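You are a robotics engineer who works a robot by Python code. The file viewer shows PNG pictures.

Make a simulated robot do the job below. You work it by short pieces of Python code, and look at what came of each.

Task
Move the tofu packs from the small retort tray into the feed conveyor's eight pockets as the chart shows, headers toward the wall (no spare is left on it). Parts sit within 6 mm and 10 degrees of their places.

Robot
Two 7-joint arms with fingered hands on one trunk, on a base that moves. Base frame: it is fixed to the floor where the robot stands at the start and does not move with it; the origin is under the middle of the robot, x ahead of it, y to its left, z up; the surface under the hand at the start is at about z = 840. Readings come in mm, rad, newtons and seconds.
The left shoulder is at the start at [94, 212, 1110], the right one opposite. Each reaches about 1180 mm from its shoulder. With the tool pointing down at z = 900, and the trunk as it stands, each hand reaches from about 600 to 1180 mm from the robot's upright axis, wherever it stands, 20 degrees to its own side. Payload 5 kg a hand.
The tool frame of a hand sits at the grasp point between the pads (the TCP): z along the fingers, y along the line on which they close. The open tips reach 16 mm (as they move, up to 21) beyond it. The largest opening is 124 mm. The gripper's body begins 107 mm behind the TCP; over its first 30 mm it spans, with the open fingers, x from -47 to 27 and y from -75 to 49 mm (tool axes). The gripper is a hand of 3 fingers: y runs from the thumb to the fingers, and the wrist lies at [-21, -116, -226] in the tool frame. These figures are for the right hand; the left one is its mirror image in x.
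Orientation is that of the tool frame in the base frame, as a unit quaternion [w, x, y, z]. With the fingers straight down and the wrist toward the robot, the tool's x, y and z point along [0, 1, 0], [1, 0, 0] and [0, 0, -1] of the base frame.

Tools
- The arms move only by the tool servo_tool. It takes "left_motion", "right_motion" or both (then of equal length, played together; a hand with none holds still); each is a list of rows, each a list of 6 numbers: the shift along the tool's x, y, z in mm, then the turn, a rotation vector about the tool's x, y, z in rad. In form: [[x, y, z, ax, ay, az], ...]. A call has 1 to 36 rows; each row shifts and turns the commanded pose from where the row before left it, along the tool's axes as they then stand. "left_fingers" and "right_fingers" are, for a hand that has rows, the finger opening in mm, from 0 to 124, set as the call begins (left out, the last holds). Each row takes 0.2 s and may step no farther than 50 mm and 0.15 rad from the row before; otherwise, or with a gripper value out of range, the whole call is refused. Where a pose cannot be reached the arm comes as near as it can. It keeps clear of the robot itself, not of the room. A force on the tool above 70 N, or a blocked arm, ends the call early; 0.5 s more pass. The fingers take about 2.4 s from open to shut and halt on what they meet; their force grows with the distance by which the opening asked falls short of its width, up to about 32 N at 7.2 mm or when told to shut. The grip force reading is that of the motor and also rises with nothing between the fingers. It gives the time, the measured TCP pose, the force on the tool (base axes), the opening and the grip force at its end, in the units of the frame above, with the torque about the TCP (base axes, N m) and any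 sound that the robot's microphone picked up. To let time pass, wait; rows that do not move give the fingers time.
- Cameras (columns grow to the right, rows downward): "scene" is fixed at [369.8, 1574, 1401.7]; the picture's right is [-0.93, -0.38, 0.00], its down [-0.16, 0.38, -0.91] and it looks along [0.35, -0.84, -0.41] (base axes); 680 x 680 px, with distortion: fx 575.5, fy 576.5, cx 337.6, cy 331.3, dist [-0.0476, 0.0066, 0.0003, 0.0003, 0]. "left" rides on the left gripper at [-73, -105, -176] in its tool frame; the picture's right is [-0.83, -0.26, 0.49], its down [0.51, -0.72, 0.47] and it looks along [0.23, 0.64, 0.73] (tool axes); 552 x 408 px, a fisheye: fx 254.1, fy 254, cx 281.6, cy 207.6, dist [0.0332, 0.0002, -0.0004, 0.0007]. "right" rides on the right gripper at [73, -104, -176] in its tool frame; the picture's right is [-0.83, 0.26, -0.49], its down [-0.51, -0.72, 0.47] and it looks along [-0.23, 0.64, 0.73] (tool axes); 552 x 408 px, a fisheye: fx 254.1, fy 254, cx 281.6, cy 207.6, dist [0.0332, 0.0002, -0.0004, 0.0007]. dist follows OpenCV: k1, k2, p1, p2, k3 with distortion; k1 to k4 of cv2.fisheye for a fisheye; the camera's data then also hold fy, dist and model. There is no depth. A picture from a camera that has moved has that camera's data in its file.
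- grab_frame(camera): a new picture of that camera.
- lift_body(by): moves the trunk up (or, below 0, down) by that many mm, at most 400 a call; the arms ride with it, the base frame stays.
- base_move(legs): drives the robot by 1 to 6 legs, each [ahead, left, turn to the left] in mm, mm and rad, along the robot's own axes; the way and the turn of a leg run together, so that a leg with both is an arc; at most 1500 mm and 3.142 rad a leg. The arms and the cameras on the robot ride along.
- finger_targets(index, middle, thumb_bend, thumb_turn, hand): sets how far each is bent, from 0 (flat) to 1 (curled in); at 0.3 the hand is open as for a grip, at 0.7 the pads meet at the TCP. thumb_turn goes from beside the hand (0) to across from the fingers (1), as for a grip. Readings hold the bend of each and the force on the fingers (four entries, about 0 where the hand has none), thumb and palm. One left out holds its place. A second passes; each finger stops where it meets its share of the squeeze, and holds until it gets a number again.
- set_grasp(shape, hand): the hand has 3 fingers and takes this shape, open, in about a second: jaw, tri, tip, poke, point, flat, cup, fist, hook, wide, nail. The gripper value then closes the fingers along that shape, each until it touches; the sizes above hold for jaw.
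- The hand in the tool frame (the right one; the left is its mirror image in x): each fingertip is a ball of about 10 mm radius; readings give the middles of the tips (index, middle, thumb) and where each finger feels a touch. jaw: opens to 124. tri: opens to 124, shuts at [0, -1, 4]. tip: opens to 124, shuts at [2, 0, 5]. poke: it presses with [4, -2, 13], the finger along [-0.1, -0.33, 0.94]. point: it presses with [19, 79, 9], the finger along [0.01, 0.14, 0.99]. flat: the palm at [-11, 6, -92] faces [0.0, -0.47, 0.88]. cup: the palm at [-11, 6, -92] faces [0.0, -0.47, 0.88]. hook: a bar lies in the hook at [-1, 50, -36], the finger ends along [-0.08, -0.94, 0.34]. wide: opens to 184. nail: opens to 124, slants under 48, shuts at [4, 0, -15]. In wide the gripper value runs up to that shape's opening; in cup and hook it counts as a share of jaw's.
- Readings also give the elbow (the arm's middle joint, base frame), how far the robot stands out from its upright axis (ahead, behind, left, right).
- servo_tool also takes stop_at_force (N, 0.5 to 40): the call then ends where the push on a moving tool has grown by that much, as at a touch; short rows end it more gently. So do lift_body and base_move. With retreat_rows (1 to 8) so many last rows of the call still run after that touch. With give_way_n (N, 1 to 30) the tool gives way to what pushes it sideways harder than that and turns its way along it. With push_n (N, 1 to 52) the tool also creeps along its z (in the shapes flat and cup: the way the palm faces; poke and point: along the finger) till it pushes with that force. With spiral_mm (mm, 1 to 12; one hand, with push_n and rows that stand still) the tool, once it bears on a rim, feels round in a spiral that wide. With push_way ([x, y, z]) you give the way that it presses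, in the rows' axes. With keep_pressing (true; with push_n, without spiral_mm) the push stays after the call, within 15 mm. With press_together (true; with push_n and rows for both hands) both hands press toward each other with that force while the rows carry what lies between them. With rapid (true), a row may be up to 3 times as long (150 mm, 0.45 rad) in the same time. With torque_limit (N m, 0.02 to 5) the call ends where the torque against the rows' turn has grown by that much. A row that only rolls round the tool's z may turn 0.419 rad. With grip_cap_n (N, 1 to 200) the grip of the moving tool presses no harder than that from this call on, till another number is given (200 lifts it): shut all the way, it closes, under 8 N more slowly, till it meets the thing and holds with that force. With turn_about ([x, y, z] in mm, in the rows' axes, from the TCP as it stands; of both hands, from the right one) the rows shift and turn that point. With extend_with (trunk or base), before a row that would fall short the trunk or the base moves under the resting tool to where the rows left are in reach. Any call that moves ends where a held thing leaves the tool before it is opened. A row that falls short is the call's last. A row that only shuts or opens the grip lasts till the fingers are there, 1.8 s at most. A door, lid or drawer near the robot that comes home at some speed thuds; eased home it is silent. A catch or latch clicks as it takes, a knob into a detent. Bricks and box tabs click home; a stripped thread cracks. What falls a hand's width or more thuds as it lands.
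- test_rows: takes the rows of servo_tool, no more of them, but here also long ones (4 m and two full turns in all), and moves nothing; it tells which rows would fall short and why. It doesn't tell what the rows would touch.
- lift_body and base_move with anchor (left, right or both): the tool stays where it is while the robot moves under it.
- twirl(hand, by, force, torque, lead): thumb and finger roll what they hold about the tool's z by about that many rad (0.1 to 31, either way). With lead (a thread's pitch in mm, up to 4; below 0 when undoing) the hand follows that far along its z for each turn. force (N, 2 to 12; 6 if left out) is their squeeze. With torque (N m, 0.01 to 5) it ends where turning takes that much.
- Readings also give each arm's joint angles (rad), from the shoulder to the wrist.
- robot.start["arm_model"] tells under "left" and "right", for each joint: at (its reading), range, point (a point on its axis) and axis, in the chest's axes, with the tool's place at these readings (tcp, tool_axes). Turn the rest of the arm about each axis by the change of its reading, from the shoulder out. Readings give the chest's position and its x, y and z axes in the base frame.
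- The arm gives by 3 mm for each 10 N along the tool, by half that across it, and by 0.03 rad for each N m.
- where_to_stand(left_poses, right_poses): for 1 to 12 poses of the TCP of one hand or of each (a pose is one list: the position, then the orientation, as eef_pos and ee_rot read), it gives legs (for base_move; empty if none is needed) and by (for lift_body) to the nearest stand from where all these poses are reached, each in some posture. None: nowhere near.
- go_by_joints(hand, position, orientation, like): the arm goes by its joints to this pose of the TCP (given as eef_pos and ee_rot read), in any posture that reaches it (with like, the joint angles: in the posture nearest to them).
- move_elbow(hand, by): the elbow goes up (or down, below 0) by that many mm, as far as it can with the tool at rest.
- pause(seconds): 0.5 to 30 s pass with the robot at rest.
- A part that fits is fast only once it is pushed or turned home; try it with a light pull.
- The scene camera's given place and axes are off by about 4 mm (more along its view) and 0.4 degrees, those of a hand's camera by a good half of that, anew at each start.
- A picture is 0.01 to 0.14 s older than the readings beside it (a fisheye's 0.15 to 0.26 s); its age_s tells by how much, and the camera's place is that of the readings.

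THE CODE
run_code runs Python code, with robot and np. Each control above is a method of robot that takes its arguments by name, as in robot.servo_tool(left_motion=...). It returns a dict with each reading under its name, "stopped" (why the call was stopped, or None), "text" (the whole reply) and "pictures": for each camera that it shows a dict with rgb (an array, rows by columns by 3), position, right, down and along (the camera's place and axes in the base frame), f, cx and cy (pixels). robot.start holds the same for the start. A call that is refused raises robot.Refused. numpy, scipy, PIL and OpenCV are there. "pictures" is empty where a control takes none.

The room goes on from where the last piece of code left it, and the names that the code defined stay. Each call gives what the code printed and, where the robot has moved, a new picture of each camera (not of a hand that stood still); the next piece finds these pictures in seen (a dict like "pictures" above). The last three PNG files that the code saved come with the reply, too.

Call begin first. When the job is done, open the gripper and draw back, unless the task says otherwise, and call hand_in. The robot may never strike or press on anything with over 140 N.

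Request:
begin()

```text
The code runs in /workdir/runs/start0.
clock: 0.0
left_eef_pos: [474.7, 669.7, 1194.9]
left_ee_rot: [0.001, 0.707, 0.707, 0.0]
left_wrist_force: [0.5, 0.5, -0.1]
left_torque: [0.01, 0.01, 0.01]
left_grip_width: 123.8
left_gripper_force: 0.0
left_shape: jaw
left_bend: [0.3, 0.3, 0.3, 0.97]
left_finger forces: [0.0, 0.1, 0.0, 0.0, 0.0, 0.0]
left_fingertips: [[-9.8, 71.6, 4.5], [15.3, 70.7, 5.4], [-0.4, -71.3, 2.0]]
left_joint angles: [0.543, 1.393, 1.033, 1.798, 1.504, -1.902, 0.077]
left_elbow: [108.2, 689.0, 1055.7]
right_eef_pos: [687.7, 82.8, 1186.8]
right_ee_rot: [-0.001, 0.707, 0.707, 0.0]
right_wrist_force: [0.3, -0.6, -0.1]
right_torque: [-0.03, 0.02, 0.0]
right_grip_width: 123.5
right_gripper_force: 0.1
right_shape: jaw
right_bend: [0.3, 0.3, 0.3, 0.97]
right_finger forces: [0.0, 0.0, 0.0, 0.1, 0.1, 0.0]
right_fingertips: [[8.9, 70.4, 4.1], [-16.7, 72.3, 5.4], [0.0, -71.9, 2.6]]
right_joint angles: [2.297, 0.286, -1.03, 1.801, 1.115, -2.011, 1.271]
right_elbow: [555.7, -318.6, 1185.1]
trunk travel left (down, up): [-300.0, 263.0]
robot x, y, heading: [2.8, -3.6, -0.0]
stands out: [784.0, 294.0, 784.0, 400.0]
chest position: [77.1, -0.4, 1121.6]
chest axes: [[0.8194, 0.0, -0.5732], [0.0, 1.0, 0.0], [0.5732, 0.0, 0.8194]]
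at 0 s; pictures: scene, right, left
```

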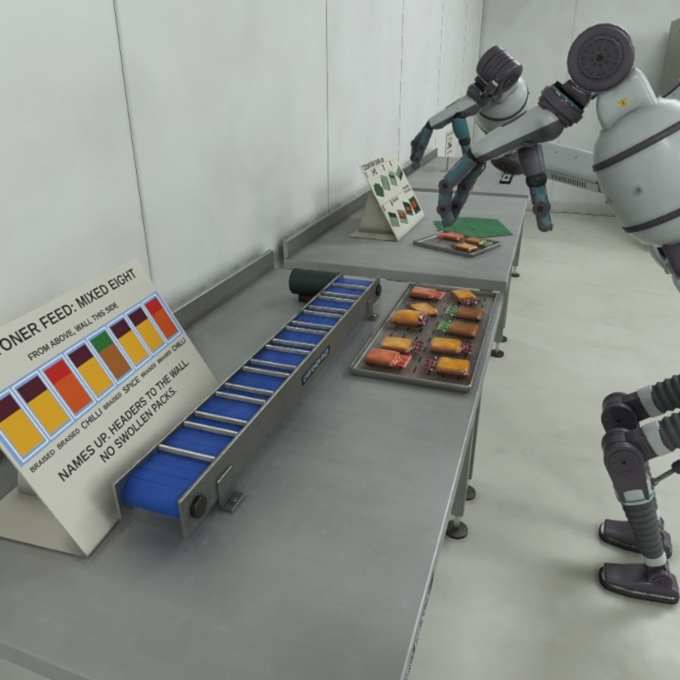

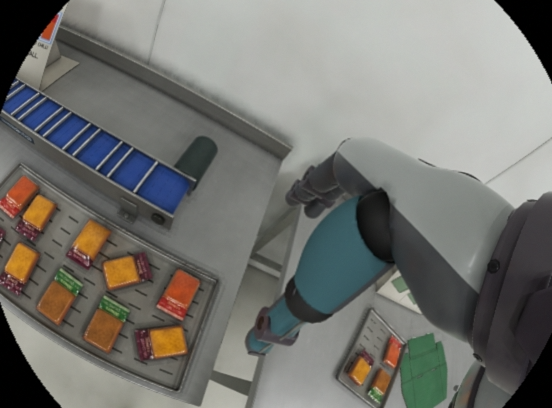

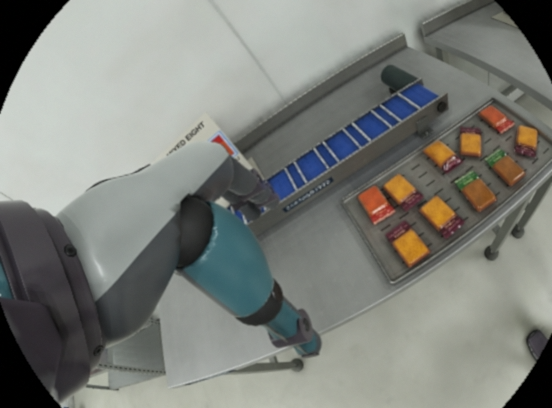

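```python
import cv2, json
from PIL import Image
S=robot.start
print(S.keys())
for k,v in S['pictures'].items():
    print(k,{a:(b if a!='rgb' else b.shape) for a,b in v.items()})
print(S['arm_model'])
def save(name,img,scale=1,crop=None):
    if crop: img=img[crop[1]:crop[3],crop[0]:crop[2]]
    if scale!=1: img=cv2.resize(img,None,fx=scale,fy=scale,interpolation=cv2.INTER_CUBIC)
    Image.fromarray(img).save(name)
P=S['pictures']
save('a.png',P['scene']['rgb'],4,(0,240,260,570))
save('b.png',P['scene']['rgb'],5,(330,260,520,410))
save('c.png',P['left']['rgb'],4,(320,60,552,300))
```

```text
dict_keys(['stopped', 'text', 'clock', 'left_eef_pos', 'left_ee_rot', 'left_wrist_force', 'left_torque', 'left_grip_width', 'left_gripper_force', 'left_shape', 'left_bend', 'left_finger forces', 'left_fingertips', 'left_joint angles', 'left_elbow', 'right_eef_pos', 'right_ee_rot', 'right_wrist_force', 'right_torque', 'right_grip_width', 'right_gripper_force', 'right_shape', 'right_bend', 'right_finger forces', 'right_fingertips', 'right_joint angles', 'right_elbow', 'trunk travel left (down, up)', 'robot x, y, heading', 'stands out', 'chest position', 'chest axes', 'pictures', 'arm_model'])
scene {'position': array([ 369.8, 1574. , 1401.7]), 'right': array([-0.9255, -0.3787,  0.    ]), 'down': array([-0.1555,  0.3801, -0.9118]), 'along': array([ 0.3453, -0.8438, -0.4107]), 'f': 575.5, 'cx': 337.6, 'cy': 331.3, 'fy': 576.5, 'dist': array([-0.0476,  0.0066,  0.0003,  0.0003,  0.    ]), 'model': 'radial', 'age_s': 0.132, 'rgb': (680, 680, 3)}
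right {'position': array([ 583.2,  154.4, 1360.7]), 'right': array([ 0.2613, -0.8299,  0.4929]), 'down': array([-0.7214, -0.5073, -0.4715]), 'along': array([ 0.6413, -0.2324, -0.7312]), 'f': 254.1, 'cx': 281.6, 'cy': 207.6, 'fy': 254.0, 'dist': array([ 0.0332,  0.0002, -0.0004,  0.0007]), 'model': 'fisheye', 'age_s': 0.189, 'rgb': (408, 552, 3)}
left {'position': array([ 371. ,  597.2, 1369.3]), 'right': array([-0.2613, -0.8305, -0.492 ]), 'down': array([-0.7207,  0.5069, -0.4729]), 'along': array([ 0.6422,  0.2311, -0.7309]), 'f': 254.1, 'cx': 281.6, 'cy': 207.6, 'fy': 254.0, 'dist': array([ 0.0332,  0.0002, -0.0004,  0.0007]), 'model': 'fisheye', 'age_s': 0.182, 'rgb': (408, 552, 3)}
{'left': {'at': [0.54227, 1.3926, 1.03271, 1.79751, 1.50465, -1.90223, 0.07714], 'range': [[-1.15192, 2.96706], [-0.40143, 2.56563], [-2.56563, 2.56563], [0.03491, 2.51327], [-2.86234, 2.86234], [-2.00713, 2.00713], [-3.00197, 3.00197]], 'point': [[20.0, 127.9, 0.0], [20.0, 211.7, 0.0], [33.1, 353.0, -21.8], [63.9, 688.0, -37.2], [64.6, 713.4, 106.4], [59.2, 691.5, 405.9], [111.5, 691.5, 388.8]], 'axis': [[0.0, -1.0, 0.0], [0.8566, 0.0, 0.516], [-0.0915, -0.9842, 0.1519], [0.9958, -0.0909, 0.0111], [0.0178, 0.0729, -0.9972], [-0.0238, -0.997, -0.0733], [-0.9509, 0.0, 0.3094]], 'slides': [False, False, False, False, False, False, False], 'tcp': [283.4, 670.2, 287.5], 'tool_axes': [[0.0, 1.0, -0.0001], [0.8194, 0.0001, 0.5733], [0.5733, 0.0, -0.8194]]}, 'right': {'at': [2.29703, 0.28641, -1.02905, 1.80135, 1.11544, -2.0101, 1.27112], 'range': [[-1.15192, 2.96706], [-0.40143, 2.56563], [-2.56563, 2.56563], [0.03491, 2.51327], [-2.86234, 2.86234], [-2.00713, 2.00713], [-3.00197, 3.00197]], 'point': [[20.0, -128.0, 0.0], [20.0, -211.7, 0.0], [122.9, -252.3, 91.4], [357.3, -317.4, 324.3], [335.7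, -198.3, 405.7], [239.3, 61.4, 521.7], [291.6, 61.4, 504.6]], 'axis': [[0.0, -1.0, 0.0], [0.664, 0.0, -0.7477], [0.7173, -0.2825, 0.637], [-0.6779, -0.4946, 0.5439], [-0.321, 0.8647, 0.3862], [0.2959, -0.2958, 0.9082], [0.9508, -0.0004, -0.3099]], 'slides': [False, False, False, False, False, False, False], 'tcp': [463.4, 82.7, 403.1], 'tool_axes': [[0.0006, 1.0, 0.0005], [0.8197, -0.0008, 0.5728], [0.5728, 0.0001, -0.8197]]}}
at 0 s; pictures: a.png, b.png, c.png
```

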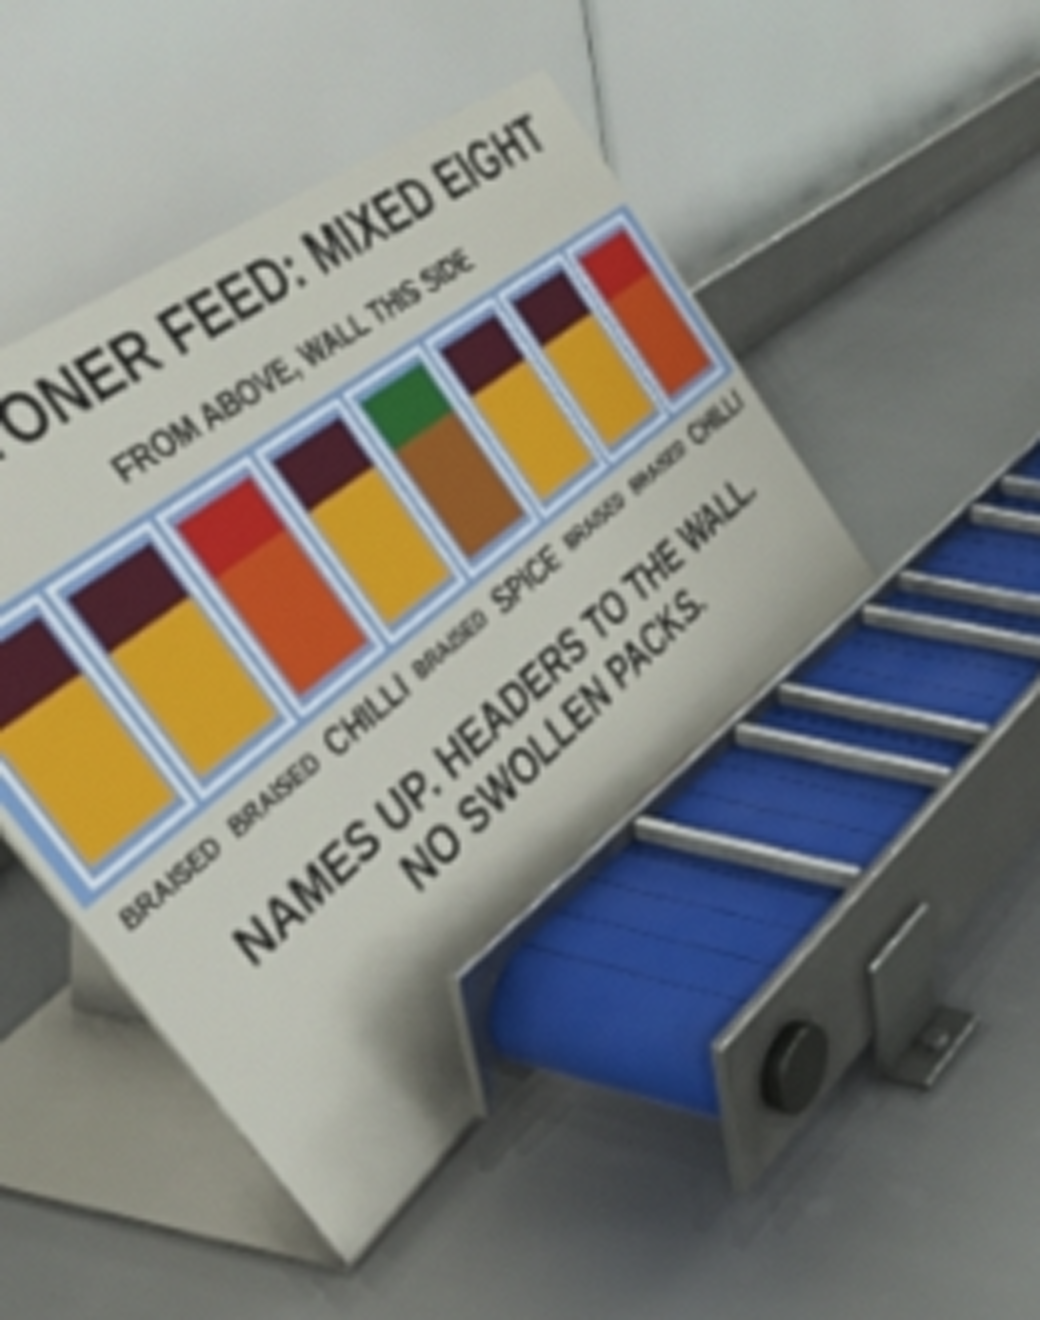

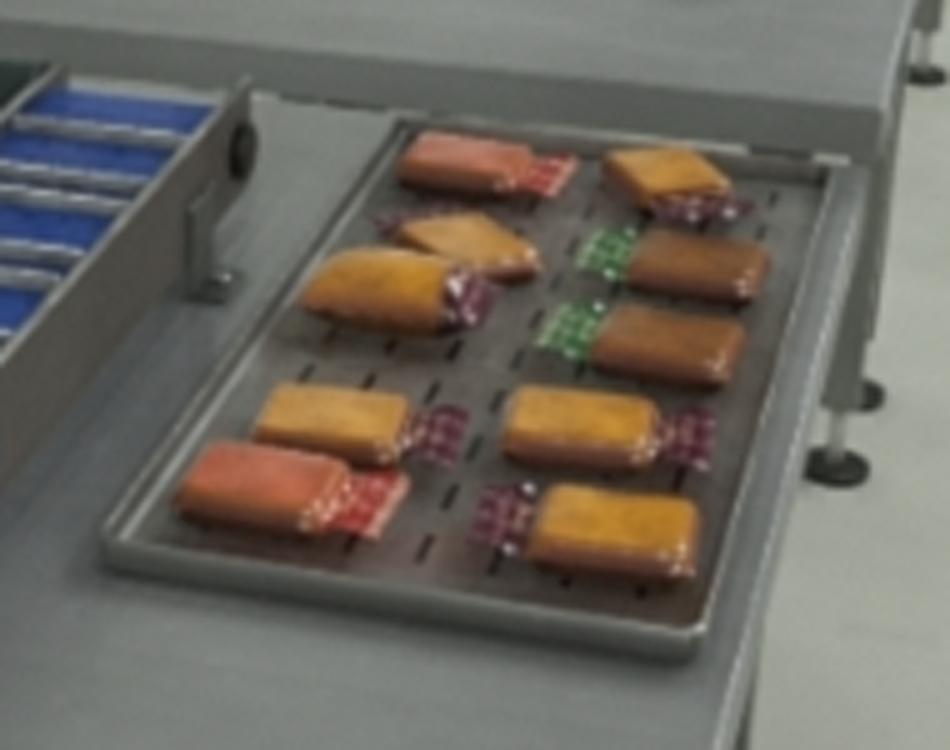

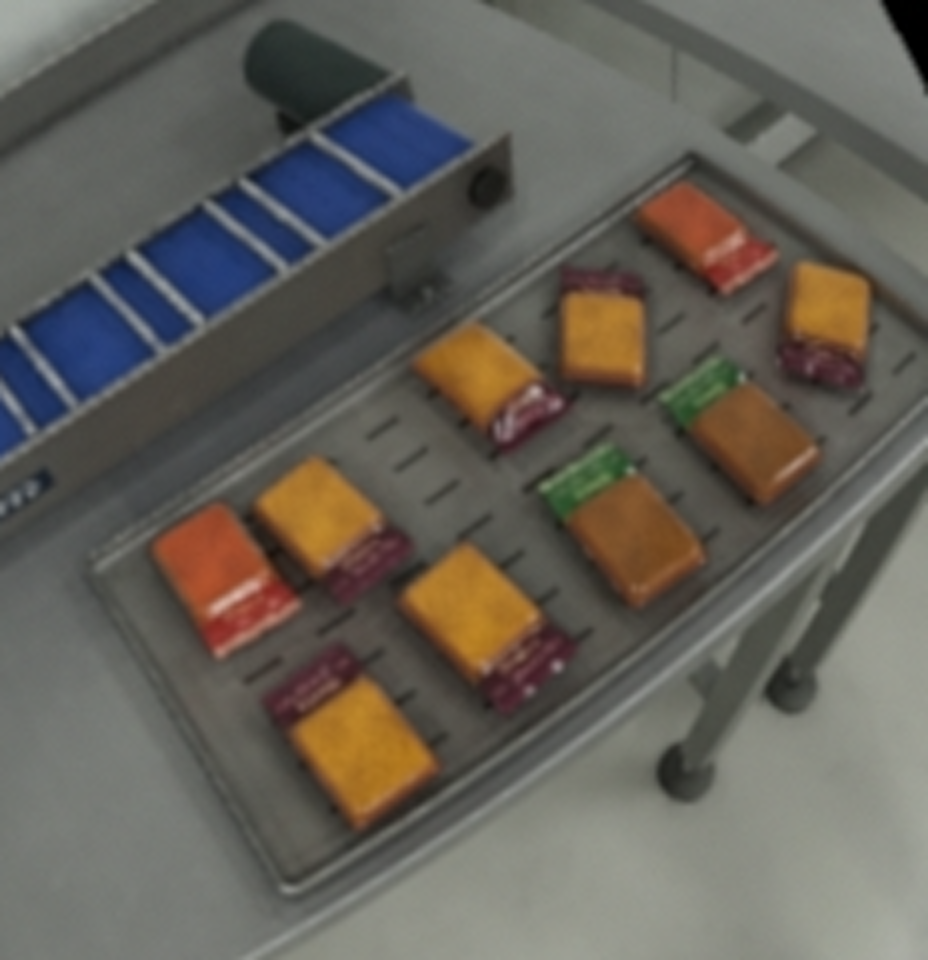

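```python
from scipy.spatial.transform import Rotation as Rot
def camR(c):
    R=np.array([c['right'],c['down'],c['along']],float)
    u,s,vt=np.linalg.svd(R); return u@vt
def proj(c,X):
    X=np.asarray(X,float); sh=X.shape[:-1]; X=X.reshape(-1,3)
    Y=(X-c['position'])@camR(c).T
    d=c['dist']
    if c['model']=='fisheye':
        r=np.hypot(Y[:,0],Y[:,1]); th=np.arctan2(r,Y[:,2])
        td=th*(1+d[0]*th**2+d[1]*th**4+d[2]*th**6+d[3]*th**8)
        x=Y[:,0]/np.maximum(r,1e-9)*td; y=Y[:,1]/np.maximum(r,1e-9)*td
    else:
        a=Y[:,0]/Y[:,2]; b=Y[:,1]/Y[:,2]; r2=a*a+b*b
        k=1+d[0]*r2+d[1]*r2**2+d[4]*r2**3
        x=a*k+2*d[2]*a*b+d[3]*(r2+2*a*a); y=b*k+d[2]*(r2+2*b*b)+2*d[3]*a*b
        x[Y[:,2]<=0]=1e3
    return np.stack([c['f']*x+c['cx'],c['fy']*y+c['cy']],-1).reshape(*sh,2)
def ray(c,uv):
    uv=np.asarray(uv,float).reshape(-1,2)
    K=np.array([[c['f'],0,c['cx']],[0,c['fy'],c['cy']],[0,0,1]])
    if c['model']=='fisheye':
        x=(uv[:,0]-c['cx'])/c['f']; y=(uv[:,1]-c['cy'])/c['fy']; td=np.hypot(x,y); th=td.copy(); d=c['dist']
        for _ in range(20): th=td/(1+d[0]*th**2+d[1]*th**4+d[2]*th**6+d[3]*th**8)
        v=np.stack([x/np.maximum(td,1e-9)*np.sin(th),y/np.maximum(td,1e-9)*np.sin(th),np.cos(th)],-1)
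    else:
        p=cv2.undistortPoints(uv[:,None,:],K,np.array(c['dist']))[:,0]
        v=np.c_[p,np.ones(len(p))]; v/=np.linalg.norm(v,axis=1)[:,None]
    return v@camR(c)
def onz(c,uv,z):
    v=ray(c,uv); t=(z-c['position'][2])/v[:,2]; return np.squeeze(c['position']+v*t[:,None])
def tri(obs):
    A=np.zeros((3,3));b=np.zeros(3);L=[]
    for c,uv in obs:
        v=ray(c,uv)[0]; M=np.eye(3)-np.outer(v,v); A+=M; b+=M@c['position']; L.append((M,c['position']))
    X=np.linalg.solve(A,b); return X,[round(float(np.linalg.norm(M@(X-p))),1) for M,p in L]
def ortho(c,z,xr,yr,s=2,grid=50,lab=True):
    # up = +x, left = +y
    xs=np.arange(xr[1],xr[0],-1/s); ys=np.arange(yr[1],yr[0],-1/s)
    X,Y=np.meshgrid(xs,ys,indexing='ij'); uv=proj(c,np.stack([X,Y,np.full_like(X,z)],-1)).astype(np.float32)
    im=cv2.remap(c['rgb'],uv[...,0],uv[...,1],cv2.INTER_CUBIC)
    if grid:
        ov=im.copy()
        for x in np.arange(np.ceil(xr[0]/grid)*grid,xr[1],grid):
            r=int(round((xr[1]-x)*s)); cv2.line(ov,(0,r),(im.shape[1],r),(255,255,255),1)
        for y in np.arange(np.ceil(yr[0]/grid)*grid,yr[1],grid):
            q=int(round((yr[1]-y)*s)); cv2.line(ov,(q,0),(q,im.shape[0]),(255,255,255),1)
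        im=cv2.addWeighted(ov,0.3,im,0.7,0)
        for x in np.arange(np.ceil(xr[0]/grid)*grid,xr[1],grid):
            r=int(round((xr[1]-x)*s)); cv2.putText(im,str(int(x)),(2,r-2),0,0.4,(0,255,255),1)
        for y in np.arange(np.ceil(yr[0]/grid)*grid,yr[1],grid):
            q=int(round((yr[1]-y)*s)); cv2.putText(im,str(int(y)),(q+2,12),0,0.4,(0,255,255),1)
    return im
P0=P
for n,k in zip('abc',['scene','left','right']):
    save(n+'.png',ortho(P[k],850,(400,1150),(-100,1100),1.1))
```

```text
at 0 s; pictures: a.png, b.png, c.png
```

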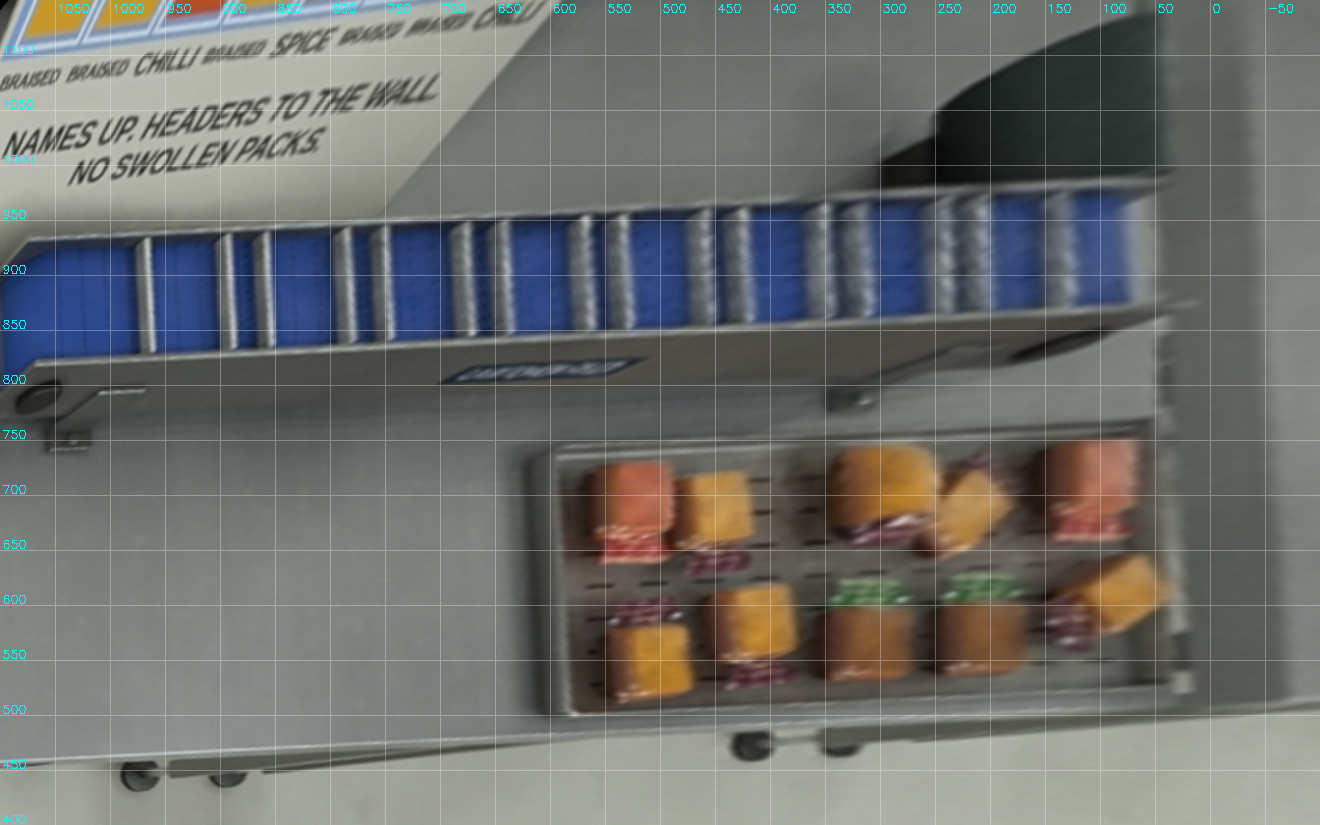

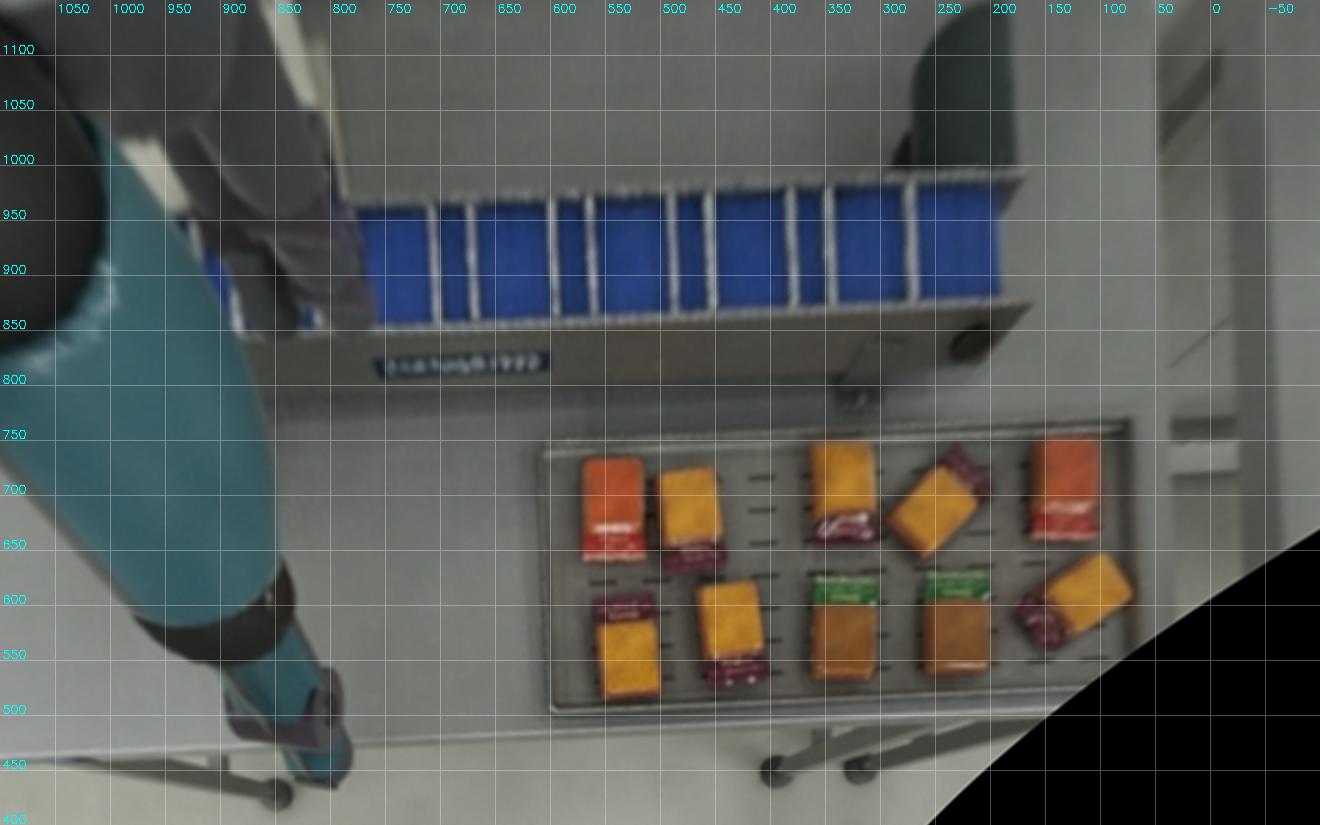

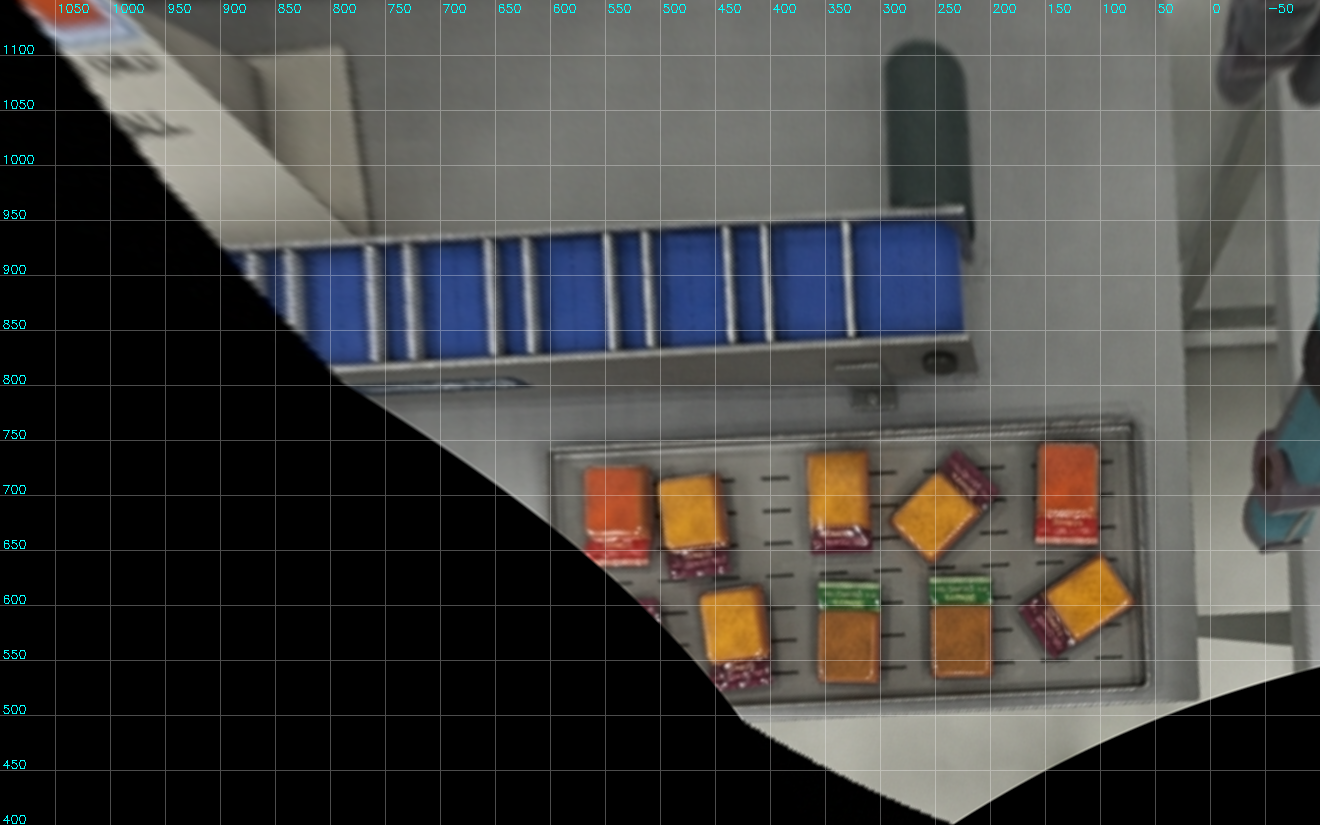

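```python
st=dict(S)
def q2R(q): return Rot.from_quat([q[1],q[2],q[3],q[0]]).as_matrix()
def R2q(R):
    q=Rot.from_matrix(R).as_quat(); return [float(q[3]),float(q[0]),float(q[1]),float(q[2])]
def pose(h): return np.array(st[h+'_eef_pos'],float), q2R(st[h+'_ee_rot'])
R0=np.array([[0,1,0],[1,0,0],[0,0,-1]],float).T
def Rz(d): return Rot.from_euler('z',d,degrees=True).as_matrix()
def Rx(d): return Rot.from_euler('x',d,degrees=True).as_matrix()
def Ry(d): return Rot.from_euler('y',d,degrees=True).as_matrix()
def Ryaw(d): return Rz(d)@R0
def yawof(R): return np.degrees(np.arctan2(-R[0,0],R[1,0]))
def mkrows(p,R,way,step=40,astep=0.12,n=None):
    rows=[]
    for (p1,R1) in way:
        p1=np.array(p1,float); rv=Rot.from_matrix(R.T@R1).as_rotvec()
        k=n or max(1,int(np.ceil(max(np.linalg.norm(p1-p)/step,np.linalg.norm(rv)/astep))))
        d=(p1-p)/k; dR=Rot.from_rotvec(rv/k).as_matrix()
        for i in range(k):
            rows.append([float(v) for v in np.r_[R.T@d,rv/k]]); R=R@dR
        p=p1
    return rows
def upd(r):
    st.update(r); 
    if r.get('stopped'): print('STOPPED:',r['stopped'])
    return r
def show(h):
    p,R=pose(h)
    print(h,'p',p.round(1),'yaw %.1f'%yawof(R),'z',R[:,2].round(3),'F',st[h+'_wrist_force'],'w',st[h+'_grip_width'],'gf',st[h+'_gripper_force'],'q',st[h+'_joint angles'],'elb',st[h+'_elbow'])
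def move(h,way,step=40,astep=0.12,fingers=None,hold=0,**kw):
    p,R=pose(h); rows=mkrows(p,R,way,step,astep)+[[0.]*6]*hold
    while rows:
        a={h+'_motion':rows[:36]}; rows=rows[36:]
        if fingers is not None: a[h+'_fingers']=fingers
        r=upd(robot.servo_tool(**a,**kw))
        if r['stopped']: break
    return r
def test(h,way,n=1):
    p,R=pose(h); r=robot.test_rows(**{h+'_motion':mkrows(p,R,way,n=n)}); print(r['text']); return r
test('left',[((640,600,1000),Ryaw(0))])
test('right',[((660,100,1000),Ryaw(0))])
```

```text
every row is in reach
left fingertips at the last pose, as now bent (base frame): [[711.0, 592.0, 996.0], [711.0, 617.0, 995.0], [568.0, 601.0, 998.0]]
every row is in reach
right fingertips at the last pose, as now bent (base frame): [[732.0, 109.0, 996.0], [733.0, 84.0, 995.0], [589.0, 100.0, 998.0]]
at 0 s; pictures: scene
```

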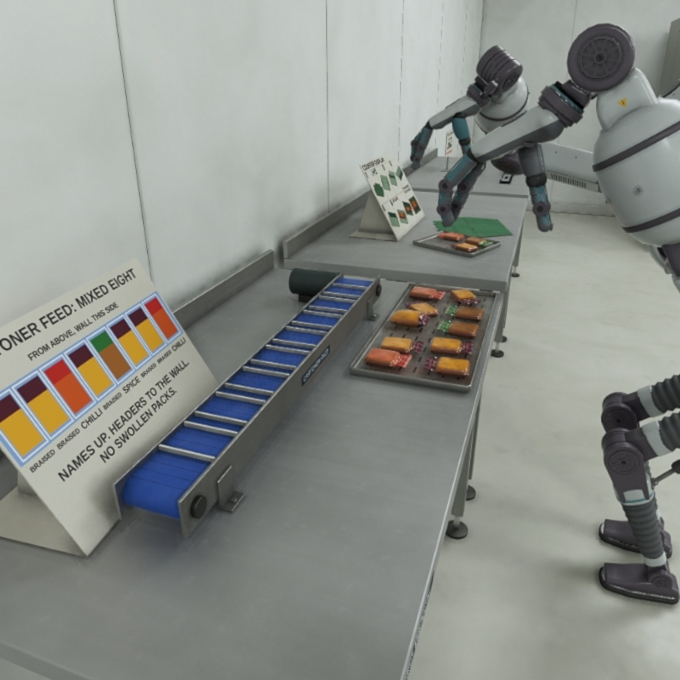

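```python
r=move('left',[((650,640,950),Ryaw(0))]); show('left'); print(r['text'])
r=move('right',[((670,60,950),Ryaw(0))]); show('right')
L1=robot.grab_frame(camera='left')['pictures']['left']; R1=robot.grab_frame(camera='right')['pictures']['right']
save('a.png',ortho(L1,855,(480,780),(280,640),3.3,grid=0))
save('b.png',ortho(R1,855,(480,780),(40,400),3.3,grid=0))
```

```text
left p [651.3 642.  948.8] yaw -0.0 z [ 0.  0. -1.] F [0.9, -0.3, 0.1] w 123.5 gf 0.0 q [0.398, 1.407, 0.492, 1.782, 1.379, -1.236, 0.141] elb [110.8, 687.3, 1046.0]
clock: 2.2
left_eef_pos: [651.3, 642.0, 948.8]
left_ee_rot: [0.0, 0.707, 0.707, 0.0]
left_wrist_force: [0.9, -0.3, 0.1]
left_torque: [-0.02, -0.02, 0.03]
left_grip_width: 123.5
left_gripper_force: 0.0
left_shape: jaw
left_bend: [0.3, 0.3, 0.3, 0.97]
left_finger forces: [0.0, 0.1, 0.0, 0.0, 0.1, 0.0]
left_fingertips: [[-9.8, 71.6, 4.5], [16.0, 71.6, 5.1], [-0.4, -71.3, 2.0]]
left_joint angles: [0.398, 1.407, 0.492, 1.782, 1.379, -1.236, 0.141]
left_elbow: [110.8, 687.3, 1046.0]
right_eef_pos: [687.2, 82.8, 1187.1]
right_ee_rot: [-0.001, 0.707, 0.707, 0.0]
right_wrist_force: [-0.4, -0.1, -0.6]
right_torque: [0.0, 0.02, -0.04]
right_grip_width: 123.7
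right_gripper_force: 0.0
right_shape: jaw
right_bend: [0.3, 0.3, 0.3, 0.97]
right_finger forces: [0.0, 0.0, 0.0, 0.1, 0.0, 0.0]
right_fingertips: [[8.9, 70.4, 4.1], [-16.7, 72.3, 5.4], [0.0, -71.9, 2.6]]
right_joint angles: [2.293, 0.288, -1.031, 1.803, 1.114, -2.009, 1.272]
right_elbow: [556.1, -321.5, 1183.5]
left joints allow a turn about the tool's z of: [2.967, -3.316]
trunk travel left (down, up): [-300.0, 263.0]
robot x, y, heading: [2.8, -3.6, -0.0]
stands out: [784.0, 294.0, 773.0, 401.0]
chest position: [76.2, -0.6, 1124.2]
chest axes: [[0.8206, 0.0001, -0.5715], [-0.0001, 1.0, 0.0001], [0.5715, 0.0, 0.8206]]
right p [672.   59.2 948.6] yaw -0.0 z [-0.001  0.001 -1.   ] F [-0.6, 0.0, -0.1] w 123.8 gf 0.1 q [2.203, 0.48, -1.443, 2.079, 1.004, -1.679, 1.531] elb [535.3, -402.6, 1121.4]
at 4 s; pictures: scene, right, left, a.png, b.png
```

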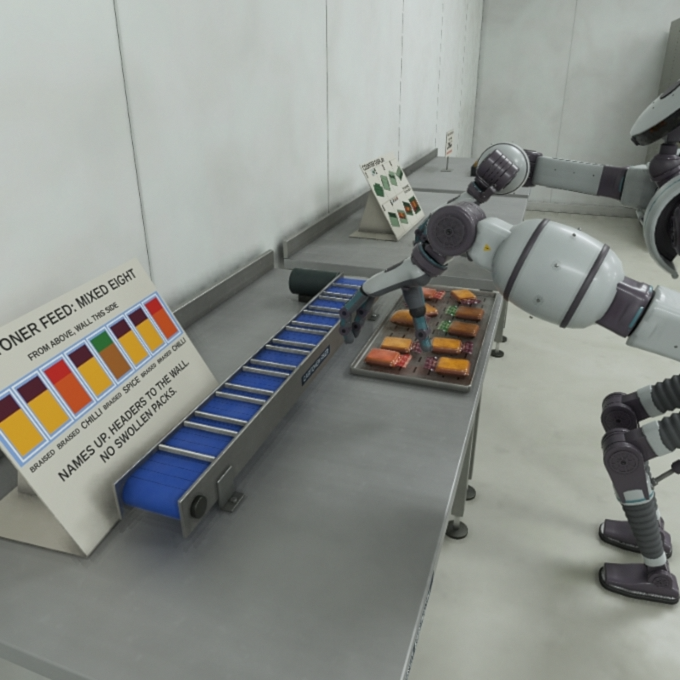

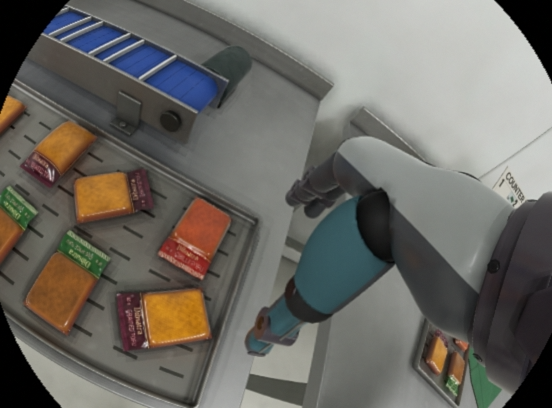

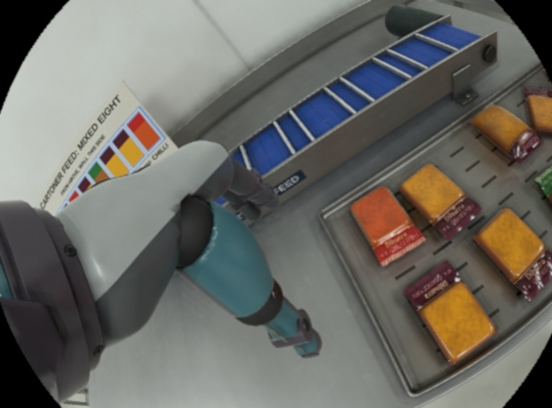

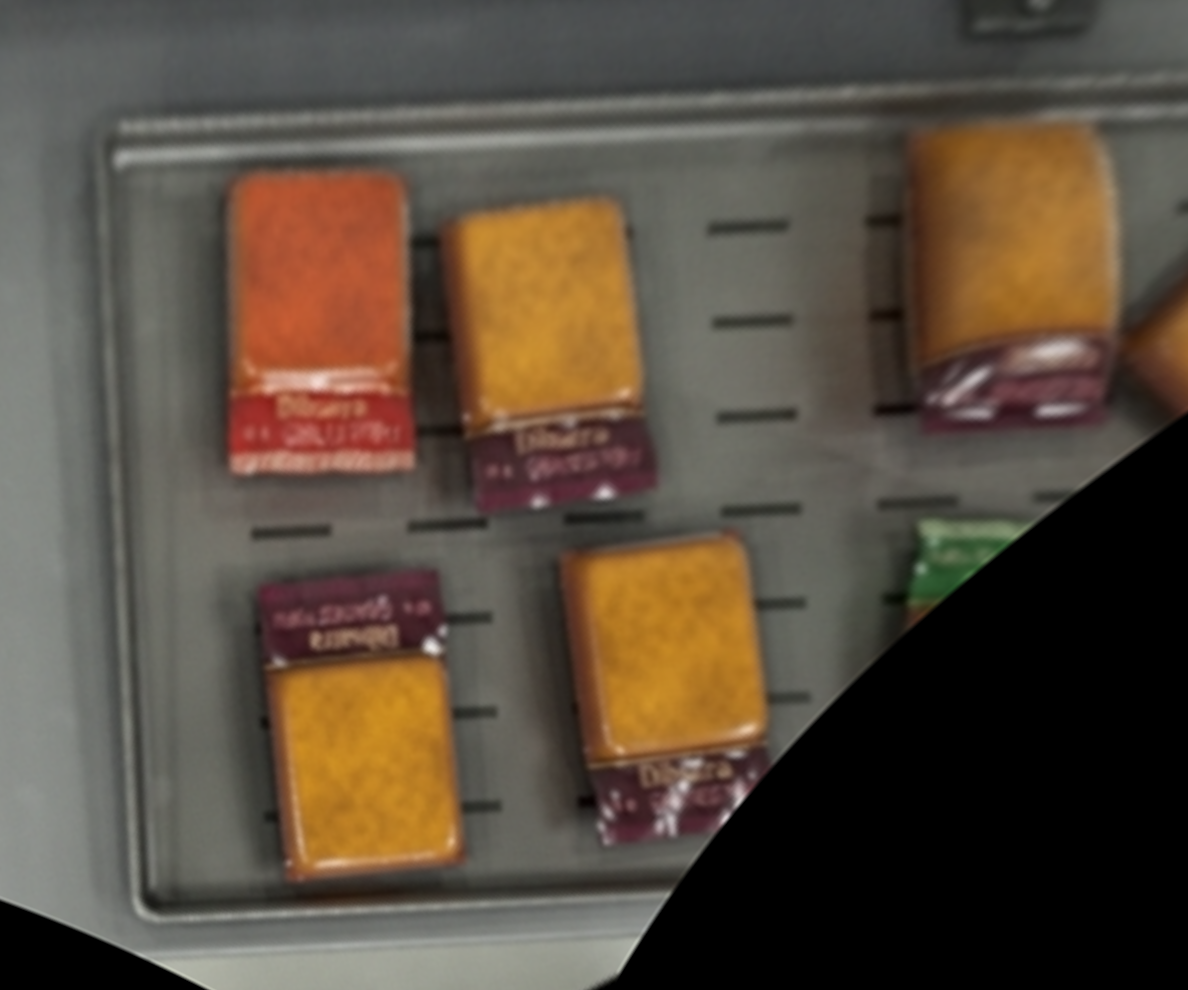

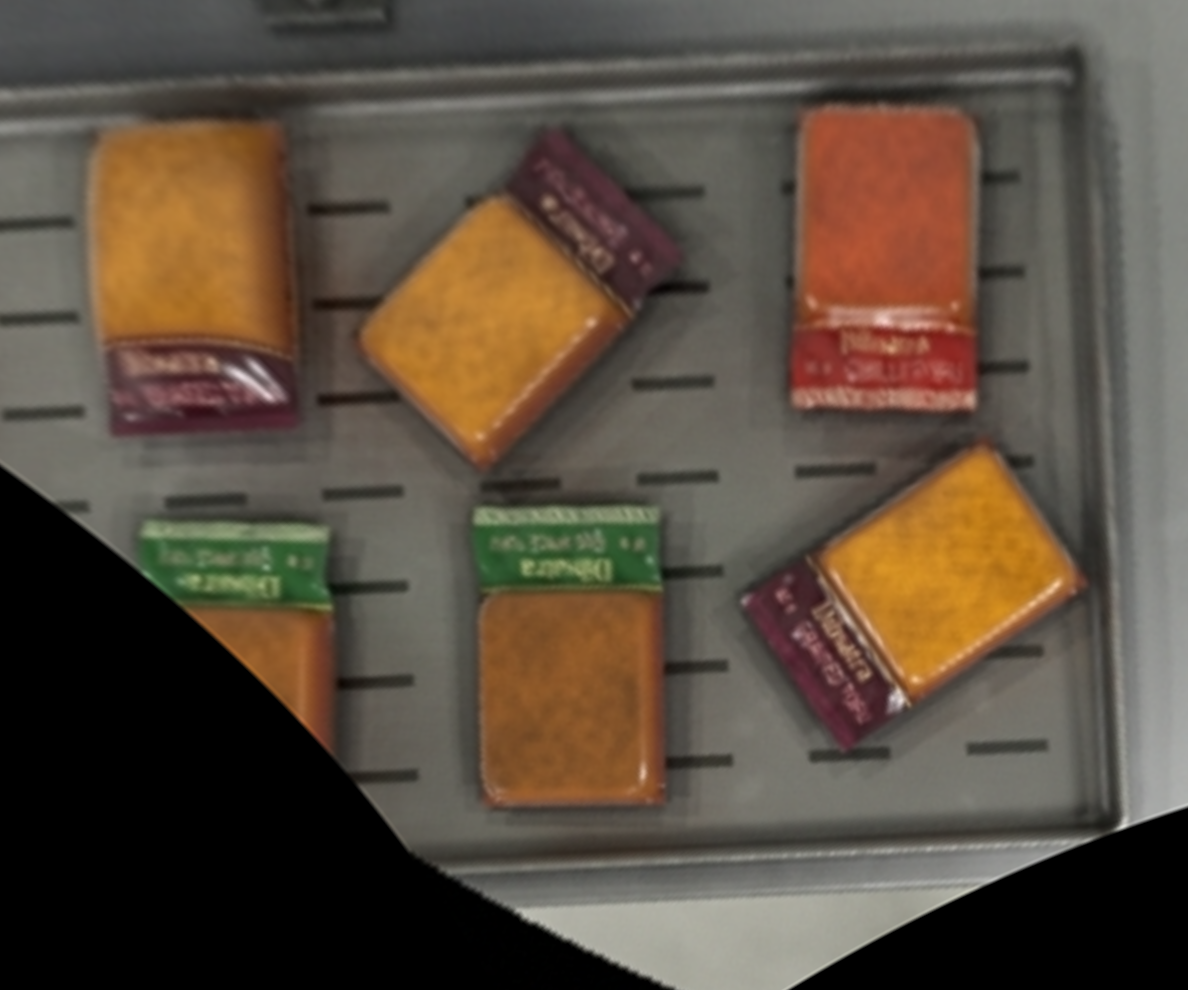

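```python
def grab(h):
    r=robot.grab_frame(camera=h); c=r['pictures'][h]
    if h!='scene':
        for k in r:
            if k.startswith(h+'_'): st[k]=r[k]
        c['tp'],c['tR']=pose(h)
    return c
V={}
V['L1']=grab('left'); V['R1']=grab('right')
move('right',[((670,60,1000),Ryaw(0)),((650,-150,1050),Ryaw(0))]); show('right')
for nm,p in [('L2',(760,640,990)),('L3',(900,640,990)),('L4',(900,480,990))]:
    move('left',[((st['left_eef_pos'][0],st['left_eef_pos'][1],990),Ryaw(0)),(p,Ryaw(0))]); show('left'); V[nm]=grab('left')
for n,k in zip('abc',['L2','L3','L4']): save(n+'.png',V[k]['rgb'],2.5)
```

```text
right p [ 650.9 -147.3 1051.9] yaw -0.2 z [ 0.001  0.001 -1.   ] F [0.2, -0.1, 2.1] w 123.8 gf 0.1 q [2.307, 0.934, -1.293, 2.224, 1.239, -1.635, 1.237] elb [404.8, -577.9, 1157.2]
left p [758.1 638.  989. ] yaw 0.0 z [-0.013 -0.001 -1.   ] F [0.4, 0.7, 0.2] w 123.6 gf 0.1 q [0.089, 1.885, 0.438, 1.52, 1.785, -0.857, 0.106] elb [200.5, 660.3, 1243.1]
left p [899.5 639.1 991.4] yaw -0.2 z [ 0.004  0.001 -1.   ] F [0.1, 0.4, -0.3] w 123.6 gf 0.1 q [-0.346, 2.18, 0.667, 1.068, 2.122, -0.78, -0.122] elb [348.0, 592.0, 1264.9]
left p [900.8 482.3 990.2] yaw 0.0 z [ 0.006  0.003 -1.   ] F [-0.2, 0.6, 0.4] w 123.6 gf 0.0 q [-0.201, 2.304, 0.511, 1.386, 1.95, -0.646, 0.312] elb [353.8, 555.9, 1321.4]
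at 14 s; pictures: scene, right, left, a.png, b.png, c.png
```

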